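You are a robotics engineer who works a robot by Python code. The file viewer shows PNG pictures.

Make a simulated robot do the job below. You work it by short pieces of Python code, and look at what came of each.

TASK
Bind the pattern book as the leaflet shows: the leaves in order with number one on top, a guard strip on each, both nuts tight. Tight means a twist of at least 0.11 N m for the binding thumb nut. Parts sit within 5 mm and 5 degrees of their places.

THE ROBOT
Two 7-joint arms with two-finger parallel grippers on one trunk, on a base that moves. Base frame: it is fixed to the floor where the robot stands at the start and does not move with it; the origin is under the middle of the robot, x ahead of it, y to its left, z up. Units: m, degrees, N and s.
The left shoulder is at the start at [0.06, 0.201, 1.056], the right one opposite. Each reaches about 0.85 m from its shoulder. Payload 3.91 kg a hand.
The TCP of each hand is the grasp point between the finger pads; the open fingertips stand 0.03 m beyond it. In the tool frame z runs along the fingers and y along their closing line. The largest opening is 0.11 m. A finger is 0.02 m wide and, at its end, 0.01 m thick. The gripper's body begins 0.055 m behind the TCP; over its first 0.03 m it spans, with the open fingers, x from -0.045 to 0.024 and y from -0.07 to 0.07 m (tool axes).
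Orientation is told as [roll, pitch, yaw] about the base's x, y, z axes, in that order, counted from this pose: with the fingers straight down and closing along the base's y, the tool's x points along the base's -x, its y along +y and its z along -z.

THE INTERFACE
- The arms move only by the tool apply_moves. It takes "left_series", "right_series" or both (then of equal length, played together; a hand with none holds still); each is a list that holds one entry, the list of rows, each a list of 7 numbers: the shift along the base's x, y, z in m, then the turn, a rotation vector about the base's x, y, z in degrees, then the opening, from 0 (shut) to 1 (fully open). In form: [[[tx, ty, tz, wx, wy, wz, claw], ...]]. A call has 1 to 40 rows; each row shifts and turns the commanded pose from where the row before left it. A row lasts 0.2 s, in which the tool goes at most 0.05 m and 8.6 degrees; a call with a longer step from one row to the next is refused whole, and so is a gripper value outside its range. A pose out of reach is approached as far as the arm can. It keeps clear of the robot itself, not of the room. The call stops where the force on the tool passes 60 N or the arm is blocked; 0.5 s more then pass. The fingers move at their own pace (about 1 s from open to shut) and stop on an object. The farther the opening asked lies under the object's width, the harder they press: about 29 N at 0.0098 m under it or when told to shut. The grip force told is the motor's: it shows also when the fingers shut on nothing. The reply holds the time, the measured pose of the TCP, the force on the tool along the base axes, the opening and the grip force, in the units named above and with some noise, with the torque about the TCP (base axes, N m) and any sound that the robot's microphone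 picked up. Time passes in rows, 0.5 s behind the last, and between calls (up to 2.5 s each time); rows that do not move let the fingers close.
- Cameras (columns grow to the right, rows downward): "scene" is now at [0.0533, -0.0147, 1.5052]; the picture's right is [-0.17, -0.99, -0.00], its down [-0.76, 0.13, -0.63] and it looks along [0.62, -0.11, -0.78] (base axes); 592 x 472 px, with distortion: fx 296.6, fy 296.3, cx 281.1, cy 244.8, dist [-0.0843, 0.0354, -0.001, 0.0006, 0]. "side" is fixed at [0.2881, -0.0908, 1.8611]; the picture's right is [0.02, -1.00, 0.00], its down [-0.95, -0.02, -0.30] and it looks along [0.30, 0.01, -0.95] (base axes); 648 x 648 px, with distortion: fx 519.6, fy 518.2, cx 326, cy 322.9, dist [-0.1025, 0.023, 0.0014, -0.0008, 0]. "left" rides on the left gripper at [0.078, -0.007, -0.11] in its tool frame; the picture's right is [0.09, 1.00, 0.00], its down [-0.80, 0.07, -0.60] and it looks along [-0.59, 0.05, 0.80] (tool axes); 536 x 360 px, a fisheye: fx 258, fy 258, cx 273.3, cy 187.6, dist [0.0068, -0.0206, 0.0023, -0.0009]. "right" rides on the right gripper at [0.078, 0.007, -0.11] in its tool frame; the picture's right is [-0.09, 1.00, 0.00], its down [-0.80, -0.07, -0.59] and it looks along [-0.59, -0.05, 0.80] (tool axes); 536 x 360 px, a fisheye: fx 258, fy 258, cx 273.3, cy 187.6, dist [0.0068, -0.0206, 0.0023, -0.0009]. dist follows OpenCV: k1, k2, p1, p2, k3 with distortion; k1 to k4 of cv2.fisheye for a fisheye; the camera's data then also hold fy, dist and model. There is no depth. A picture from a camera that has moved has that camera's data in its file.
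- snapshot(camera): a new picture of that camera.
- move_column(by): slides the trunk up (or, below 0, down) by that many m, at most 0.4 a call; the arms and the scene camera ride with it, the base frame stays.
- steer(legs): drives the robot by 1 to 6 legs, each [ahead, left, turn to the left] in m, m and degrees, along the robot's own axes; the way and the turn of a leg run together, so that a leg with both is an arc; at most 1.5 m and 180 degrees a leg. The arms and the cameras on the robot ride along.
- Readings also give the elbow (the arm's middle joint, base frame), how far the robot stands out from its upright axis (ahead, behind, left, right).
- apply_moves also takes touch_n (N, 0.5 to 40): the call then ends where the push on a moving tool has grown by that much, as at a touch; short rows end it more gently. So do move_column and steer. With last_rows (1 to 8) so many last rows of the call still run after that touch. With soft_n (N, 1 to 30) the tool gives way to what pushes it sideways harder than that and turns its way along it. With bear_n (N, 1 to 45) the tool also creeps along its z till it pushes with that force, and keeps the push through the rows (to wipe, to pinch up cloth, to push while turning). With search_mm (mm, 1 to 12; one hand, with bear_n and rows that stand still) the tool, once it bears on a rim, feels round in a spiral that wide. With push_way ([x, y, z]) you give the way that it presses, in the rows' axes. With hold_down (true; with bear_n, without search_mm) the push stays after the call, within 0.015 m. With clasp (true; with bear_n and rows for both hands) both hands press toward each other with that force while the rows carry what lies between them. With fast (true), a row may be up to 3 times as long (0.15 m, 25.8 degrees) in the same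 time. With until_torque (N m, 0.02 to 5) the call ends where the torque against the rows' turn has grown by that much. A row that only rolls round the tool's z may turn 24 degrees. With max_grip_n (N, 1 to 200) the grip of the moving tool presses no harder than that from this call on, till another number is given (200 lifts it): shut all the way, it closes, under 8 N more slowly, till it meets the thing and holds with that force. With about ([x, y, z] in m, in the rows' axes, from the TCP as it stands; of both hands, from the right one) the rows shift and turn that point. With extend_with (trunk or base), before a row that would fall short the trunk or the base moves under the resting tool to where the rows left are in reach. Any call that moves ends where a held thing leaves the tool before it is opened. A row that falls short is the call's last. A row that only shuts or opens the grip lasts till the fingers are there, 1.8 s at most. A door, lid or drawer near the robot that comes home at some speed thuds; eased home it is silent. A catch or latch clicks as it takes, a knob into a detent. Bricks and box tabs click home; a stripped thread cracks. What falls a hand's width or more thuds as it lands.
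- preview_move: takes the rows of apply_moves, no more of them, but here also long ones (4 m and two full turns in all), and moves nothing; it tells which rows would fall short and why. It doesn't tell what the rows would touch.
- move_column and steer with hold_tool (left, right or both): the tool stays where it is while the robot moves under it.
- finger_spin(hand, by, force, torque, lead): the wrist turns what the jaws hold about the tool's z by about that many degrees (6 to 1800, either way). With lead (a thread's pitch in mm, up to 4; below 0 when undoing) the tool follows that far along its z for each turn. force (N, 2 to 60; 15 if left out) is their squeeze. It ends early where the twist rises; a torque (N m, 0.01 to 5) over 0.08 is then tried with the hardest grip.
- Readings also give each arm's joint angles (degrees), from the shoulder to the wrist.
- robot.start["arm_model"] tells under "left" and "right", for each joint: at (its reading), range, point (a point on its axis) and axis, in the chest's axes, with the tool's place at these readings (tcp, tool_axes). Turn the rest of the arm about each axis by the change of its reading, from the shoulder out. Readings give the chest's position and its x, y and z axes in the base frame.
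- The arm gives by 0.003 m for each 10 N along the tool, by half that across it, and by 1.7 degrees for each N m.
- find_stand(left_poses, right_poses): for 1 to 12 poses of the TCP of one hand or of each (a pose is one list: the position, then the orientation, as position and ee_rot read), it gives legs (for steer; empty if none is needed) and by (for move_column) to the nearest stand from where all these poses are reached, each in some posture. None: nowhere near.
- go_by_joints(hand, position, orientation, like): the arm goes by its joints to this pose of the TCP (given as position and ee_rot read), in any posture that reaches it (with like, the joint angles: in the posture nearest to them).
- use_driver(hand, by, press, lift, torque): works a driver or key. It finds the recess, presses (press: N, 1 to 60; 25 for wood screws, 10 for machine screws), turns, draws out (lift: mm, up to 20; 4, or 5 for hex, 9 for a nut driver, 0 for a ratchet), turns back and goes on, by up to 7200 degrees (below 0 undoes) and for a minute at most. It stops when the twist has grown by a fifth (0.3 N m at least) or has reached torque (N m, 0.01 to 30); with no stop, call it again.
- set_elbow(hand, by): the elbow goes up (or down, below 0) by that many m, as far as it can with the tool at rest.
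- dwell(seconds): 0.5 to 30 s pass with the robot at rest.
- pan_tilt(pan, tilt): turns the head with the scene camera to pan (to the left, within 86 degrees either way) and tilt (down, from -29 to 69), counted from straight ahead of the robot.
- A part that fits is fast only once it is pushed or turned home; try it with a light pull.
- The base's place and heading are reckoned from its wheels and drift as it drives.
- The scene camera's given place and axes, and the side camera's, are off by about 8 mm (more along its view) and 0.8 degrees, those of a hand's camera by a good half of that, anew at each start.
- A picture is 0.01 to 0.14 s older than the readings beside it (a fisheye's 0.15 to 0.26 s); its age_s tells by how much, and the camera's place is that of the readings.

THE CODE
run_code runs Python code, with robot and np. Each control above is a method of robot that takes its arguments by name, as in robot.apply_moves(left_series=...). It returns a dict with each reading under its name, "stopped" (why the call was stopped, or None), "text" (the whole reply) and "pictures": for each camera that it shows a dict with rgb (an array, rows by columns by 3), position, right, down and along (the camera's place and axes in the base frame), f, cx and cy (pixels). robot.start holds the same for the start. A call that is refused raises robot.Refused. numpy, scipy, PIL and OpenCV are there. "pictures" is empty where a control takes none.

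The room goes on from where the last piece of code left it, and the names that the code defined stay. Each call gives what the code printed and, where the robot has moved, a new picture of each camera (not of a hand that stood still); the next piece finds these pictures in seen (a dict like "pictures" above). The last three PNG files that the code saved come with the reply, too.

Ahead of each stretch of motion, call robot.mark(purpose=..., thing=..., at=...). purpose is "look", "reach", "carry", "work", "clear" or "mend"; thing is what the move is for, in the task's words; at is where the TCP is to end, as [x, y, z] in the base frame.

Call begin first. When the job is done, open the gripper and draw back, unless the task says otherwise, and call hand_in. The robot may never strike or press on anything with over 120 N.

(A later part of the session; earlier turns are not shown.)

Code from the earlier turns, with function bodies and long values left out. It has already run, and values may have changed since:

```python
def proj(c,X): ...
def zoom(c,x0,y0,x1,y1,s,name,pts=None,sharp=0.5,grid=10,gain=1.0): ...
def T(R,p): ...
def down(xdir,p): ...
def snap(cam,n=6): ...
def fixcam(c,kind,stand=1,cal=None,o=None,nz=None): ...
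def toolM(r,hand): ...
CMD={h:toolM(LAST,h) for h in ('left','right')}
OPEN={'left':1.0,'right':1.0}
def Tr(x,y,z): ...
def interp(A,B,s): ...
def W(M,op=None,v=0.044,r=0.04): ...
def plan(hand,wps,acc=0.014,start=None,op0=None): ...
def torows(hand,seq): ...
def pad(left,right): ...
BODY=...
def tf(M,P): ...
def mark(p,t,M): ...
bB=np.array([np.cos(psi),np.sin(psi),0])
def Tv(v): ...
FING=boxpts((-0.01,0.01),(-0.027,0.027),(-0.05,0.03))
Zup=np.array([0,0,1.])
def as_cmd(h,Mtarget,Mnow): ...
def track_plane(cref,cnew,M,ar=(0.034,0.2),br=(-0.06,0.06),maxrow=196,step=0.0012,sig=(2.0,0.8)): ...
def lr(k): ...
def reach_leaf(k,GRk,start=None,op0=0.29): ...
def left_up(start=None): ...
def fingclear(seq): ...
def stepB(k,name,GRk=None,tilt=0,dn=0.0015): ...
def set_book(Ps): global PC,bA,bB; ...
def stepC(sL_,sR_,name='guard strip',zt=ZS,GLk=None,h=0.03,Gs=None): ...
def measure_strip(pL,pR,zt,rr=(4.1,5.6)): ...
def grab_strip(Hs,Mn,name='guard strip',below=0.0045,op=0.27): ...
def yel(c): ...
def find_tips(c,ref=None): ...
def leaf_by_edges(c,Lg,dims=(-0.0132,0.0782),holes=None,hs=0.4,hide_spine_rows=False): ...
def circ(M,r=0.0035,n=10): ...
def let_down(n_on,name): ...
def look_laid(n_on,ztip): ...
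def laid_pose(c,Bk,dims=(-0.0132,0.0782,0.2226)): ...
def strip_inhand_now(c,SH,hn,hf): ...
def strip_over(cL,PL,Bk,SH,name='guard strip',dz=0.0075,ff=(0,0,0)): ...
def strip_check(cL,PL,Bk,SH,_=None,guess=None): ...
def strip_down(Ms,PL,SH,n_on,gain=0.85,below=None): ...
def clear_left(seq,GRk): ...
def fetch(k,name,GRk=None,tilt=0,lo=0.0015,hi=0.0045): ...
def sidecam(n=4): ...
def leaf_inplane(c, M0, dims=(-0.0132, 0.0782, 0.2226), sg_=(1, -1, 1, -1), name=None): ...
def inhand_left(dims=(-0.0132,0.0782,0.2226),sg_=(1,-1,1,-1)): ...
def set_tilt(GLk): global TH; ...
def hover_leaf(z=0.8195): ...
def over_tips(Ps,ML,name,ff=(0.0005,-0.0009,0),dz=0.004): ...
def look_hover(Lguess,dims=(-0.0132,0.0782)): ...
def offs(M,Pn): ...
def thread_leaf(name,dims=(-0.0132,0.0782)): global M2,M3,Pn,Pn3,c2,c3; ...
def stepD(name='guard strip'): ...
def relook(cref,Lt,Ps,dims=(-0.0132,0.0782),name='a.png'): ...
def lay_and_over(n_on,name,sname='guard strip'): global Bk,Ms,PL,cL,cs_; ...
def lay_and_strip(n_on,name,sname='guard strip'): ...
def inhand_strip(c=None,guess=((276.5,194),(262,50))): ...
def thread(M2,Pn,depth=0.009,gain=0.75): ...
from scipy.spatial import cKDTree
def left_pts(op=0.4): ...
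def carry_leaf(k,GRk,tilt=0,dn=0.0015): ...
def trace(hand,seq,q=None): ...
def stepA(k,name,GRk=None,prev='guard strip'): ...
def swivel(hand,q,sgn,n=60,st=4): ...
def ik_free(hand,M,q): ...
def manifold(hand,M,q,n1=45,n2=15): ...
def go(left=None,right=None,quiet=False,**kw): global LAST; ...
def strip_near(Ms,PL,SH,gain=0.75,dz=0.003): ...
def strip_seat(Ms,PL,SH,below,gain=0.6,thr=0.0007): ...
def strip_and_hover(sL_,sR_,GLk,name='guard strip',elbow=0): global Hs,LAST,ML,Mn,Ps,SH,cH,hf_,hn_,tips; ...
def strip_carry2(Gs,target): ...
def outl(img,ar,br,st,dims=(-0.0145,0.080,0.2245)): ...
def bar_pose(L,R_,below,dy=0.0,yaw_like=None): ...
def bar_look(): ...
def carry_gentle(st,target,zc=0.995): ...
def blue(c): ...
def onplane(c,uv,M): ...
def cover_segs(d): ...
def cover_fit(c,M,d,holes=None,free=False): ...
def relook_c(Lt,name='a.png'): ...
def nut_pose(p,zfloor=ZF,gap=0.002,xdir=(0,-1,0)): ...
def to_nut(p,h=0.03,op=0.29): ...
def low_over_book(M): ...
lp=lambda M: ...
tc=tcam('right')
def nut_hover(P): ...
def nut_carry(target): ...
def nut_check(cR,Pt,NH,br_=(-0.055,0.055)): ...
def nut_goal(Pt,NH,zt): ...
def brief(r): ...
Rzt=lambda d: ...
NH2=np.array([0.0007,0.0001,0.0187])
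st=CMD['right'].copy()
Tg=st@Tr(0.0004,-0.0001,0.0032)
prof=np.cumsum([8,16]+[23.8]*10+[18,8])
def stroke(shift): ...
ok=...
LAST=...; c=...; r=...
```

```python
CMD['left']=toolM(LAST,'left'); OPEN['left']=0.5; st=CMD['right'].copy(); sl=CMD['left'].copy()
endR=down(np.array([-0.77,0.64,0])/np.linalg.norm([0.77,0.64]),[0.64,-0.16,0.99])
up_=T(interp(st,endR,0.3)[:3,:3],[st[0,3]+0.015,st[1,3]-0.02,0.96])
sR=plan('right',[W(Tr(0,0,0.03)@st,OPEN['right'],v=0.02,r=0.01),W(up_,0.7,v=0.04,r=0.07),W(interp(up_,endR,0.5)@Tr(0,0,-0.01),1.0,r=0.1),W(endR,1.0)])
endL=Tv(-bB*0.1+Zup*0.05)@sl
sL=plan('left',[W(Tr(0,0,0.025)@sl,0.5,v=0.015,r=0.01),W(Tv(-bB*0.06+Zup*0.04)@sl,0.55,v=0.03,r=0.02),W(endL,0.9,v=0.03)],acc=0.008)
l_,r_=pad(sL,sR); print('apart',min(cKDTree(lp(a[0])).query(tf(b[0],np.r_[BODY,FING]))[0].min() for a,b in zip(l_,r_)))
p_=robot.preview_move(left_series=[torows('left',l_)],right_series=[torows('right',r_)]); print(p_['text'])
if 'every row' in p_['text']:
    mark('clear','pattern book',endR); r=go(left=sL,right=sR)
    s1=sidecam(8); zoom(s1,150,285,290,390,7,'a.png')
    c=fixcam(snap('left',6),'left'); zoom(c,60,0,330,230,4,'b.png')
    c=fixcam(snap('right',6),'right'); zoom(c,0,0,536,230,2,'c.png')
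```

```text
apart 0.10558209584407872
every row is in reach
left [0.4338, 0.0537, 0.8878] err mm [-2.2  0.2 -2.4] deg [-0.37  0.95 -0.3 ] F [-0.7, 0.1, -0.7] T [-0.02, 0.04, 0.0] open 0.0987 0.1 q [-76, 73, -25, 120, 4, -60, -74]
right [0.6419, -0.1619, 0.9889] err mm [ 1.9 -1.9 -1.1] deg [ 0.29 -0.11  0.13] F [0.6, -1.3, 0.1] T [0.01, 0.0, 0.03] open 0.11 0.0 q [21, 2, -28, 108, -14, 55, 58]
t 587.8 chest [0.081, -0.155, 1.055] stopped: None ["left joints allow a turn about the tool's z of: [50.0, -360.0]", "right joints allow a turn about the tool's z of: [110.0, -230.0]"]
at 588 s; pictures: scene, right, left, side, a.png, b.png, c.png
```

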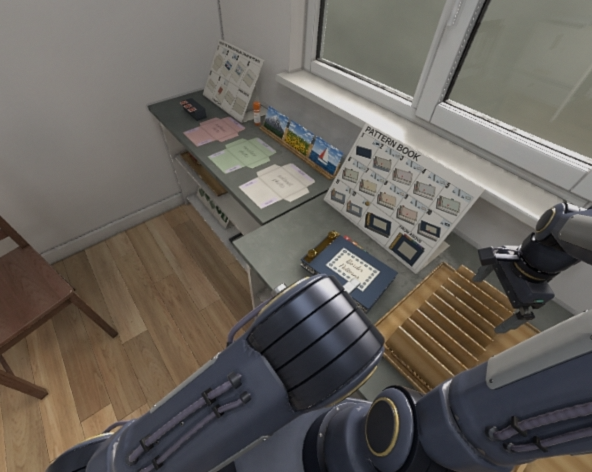

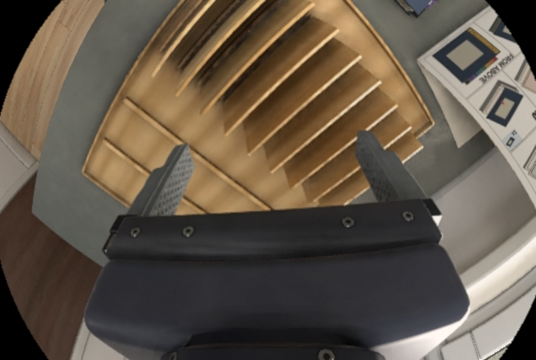

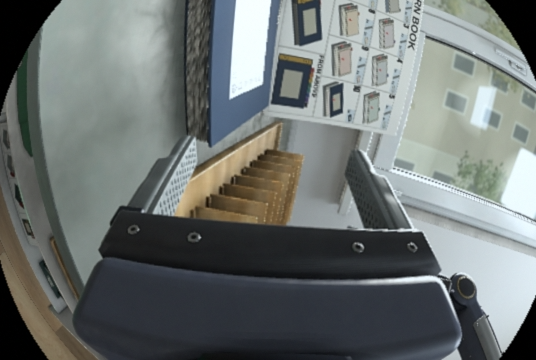

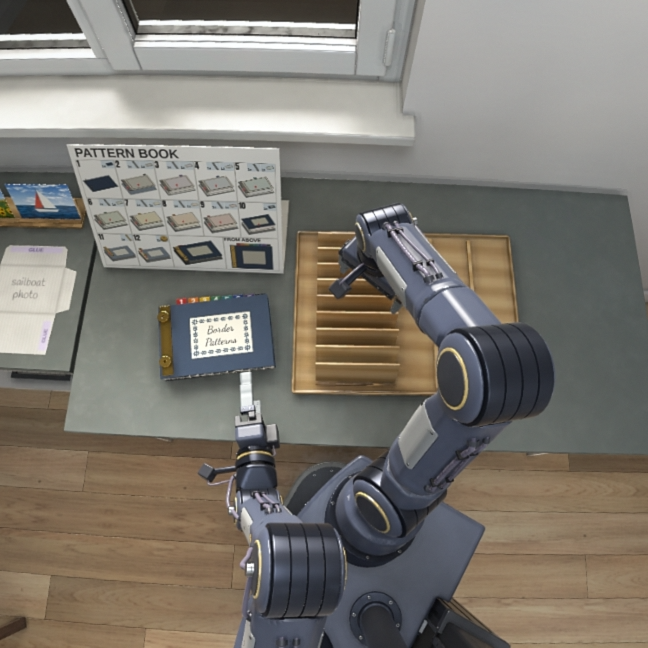

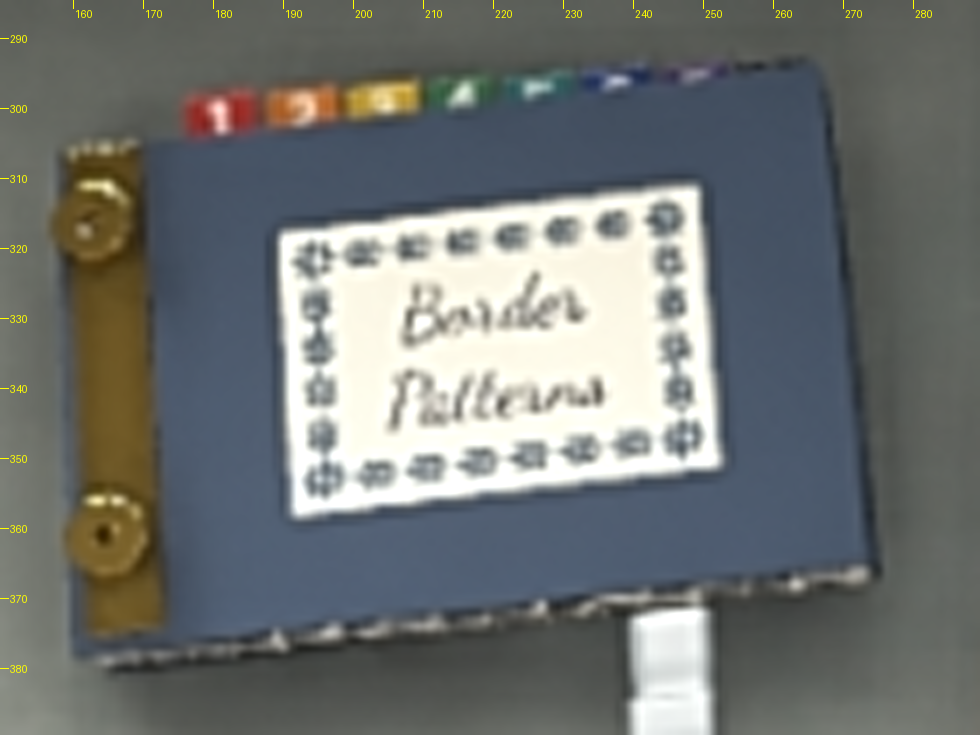

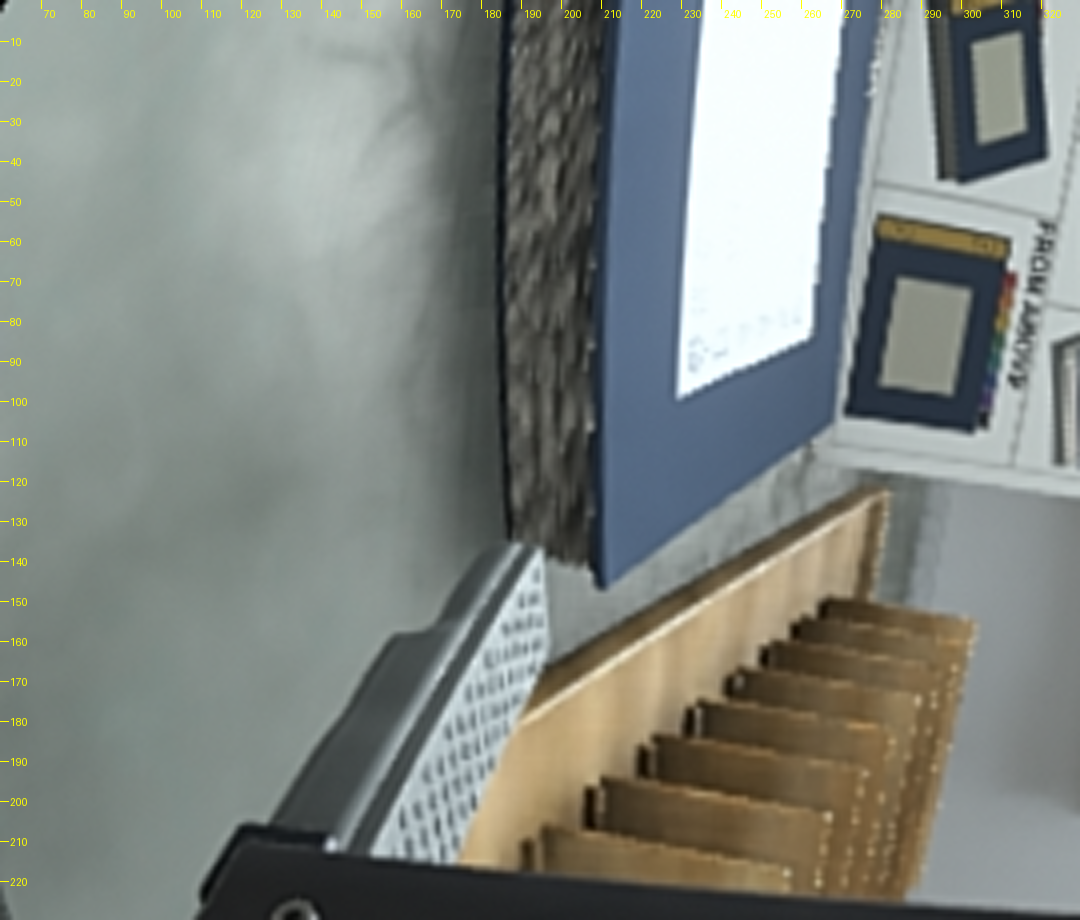

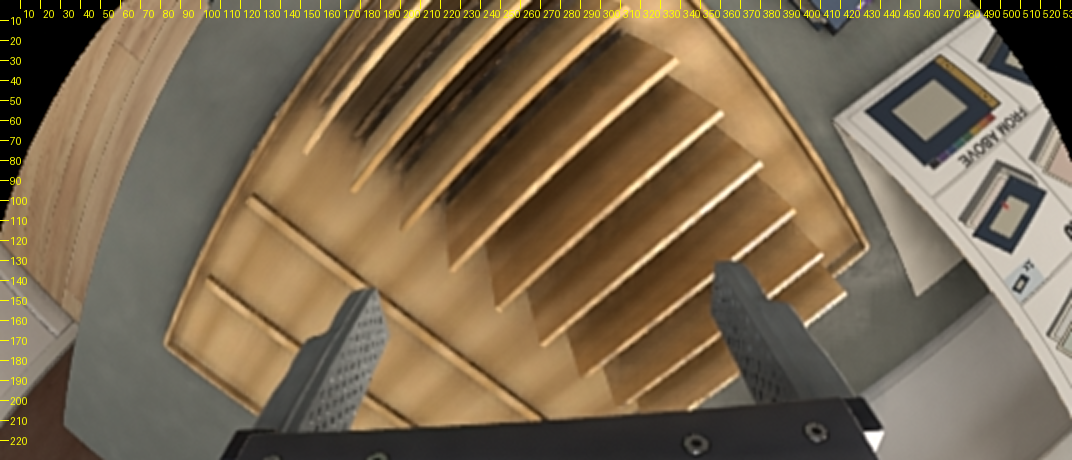

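Request:
hand_in()

```text
Handed in.
```

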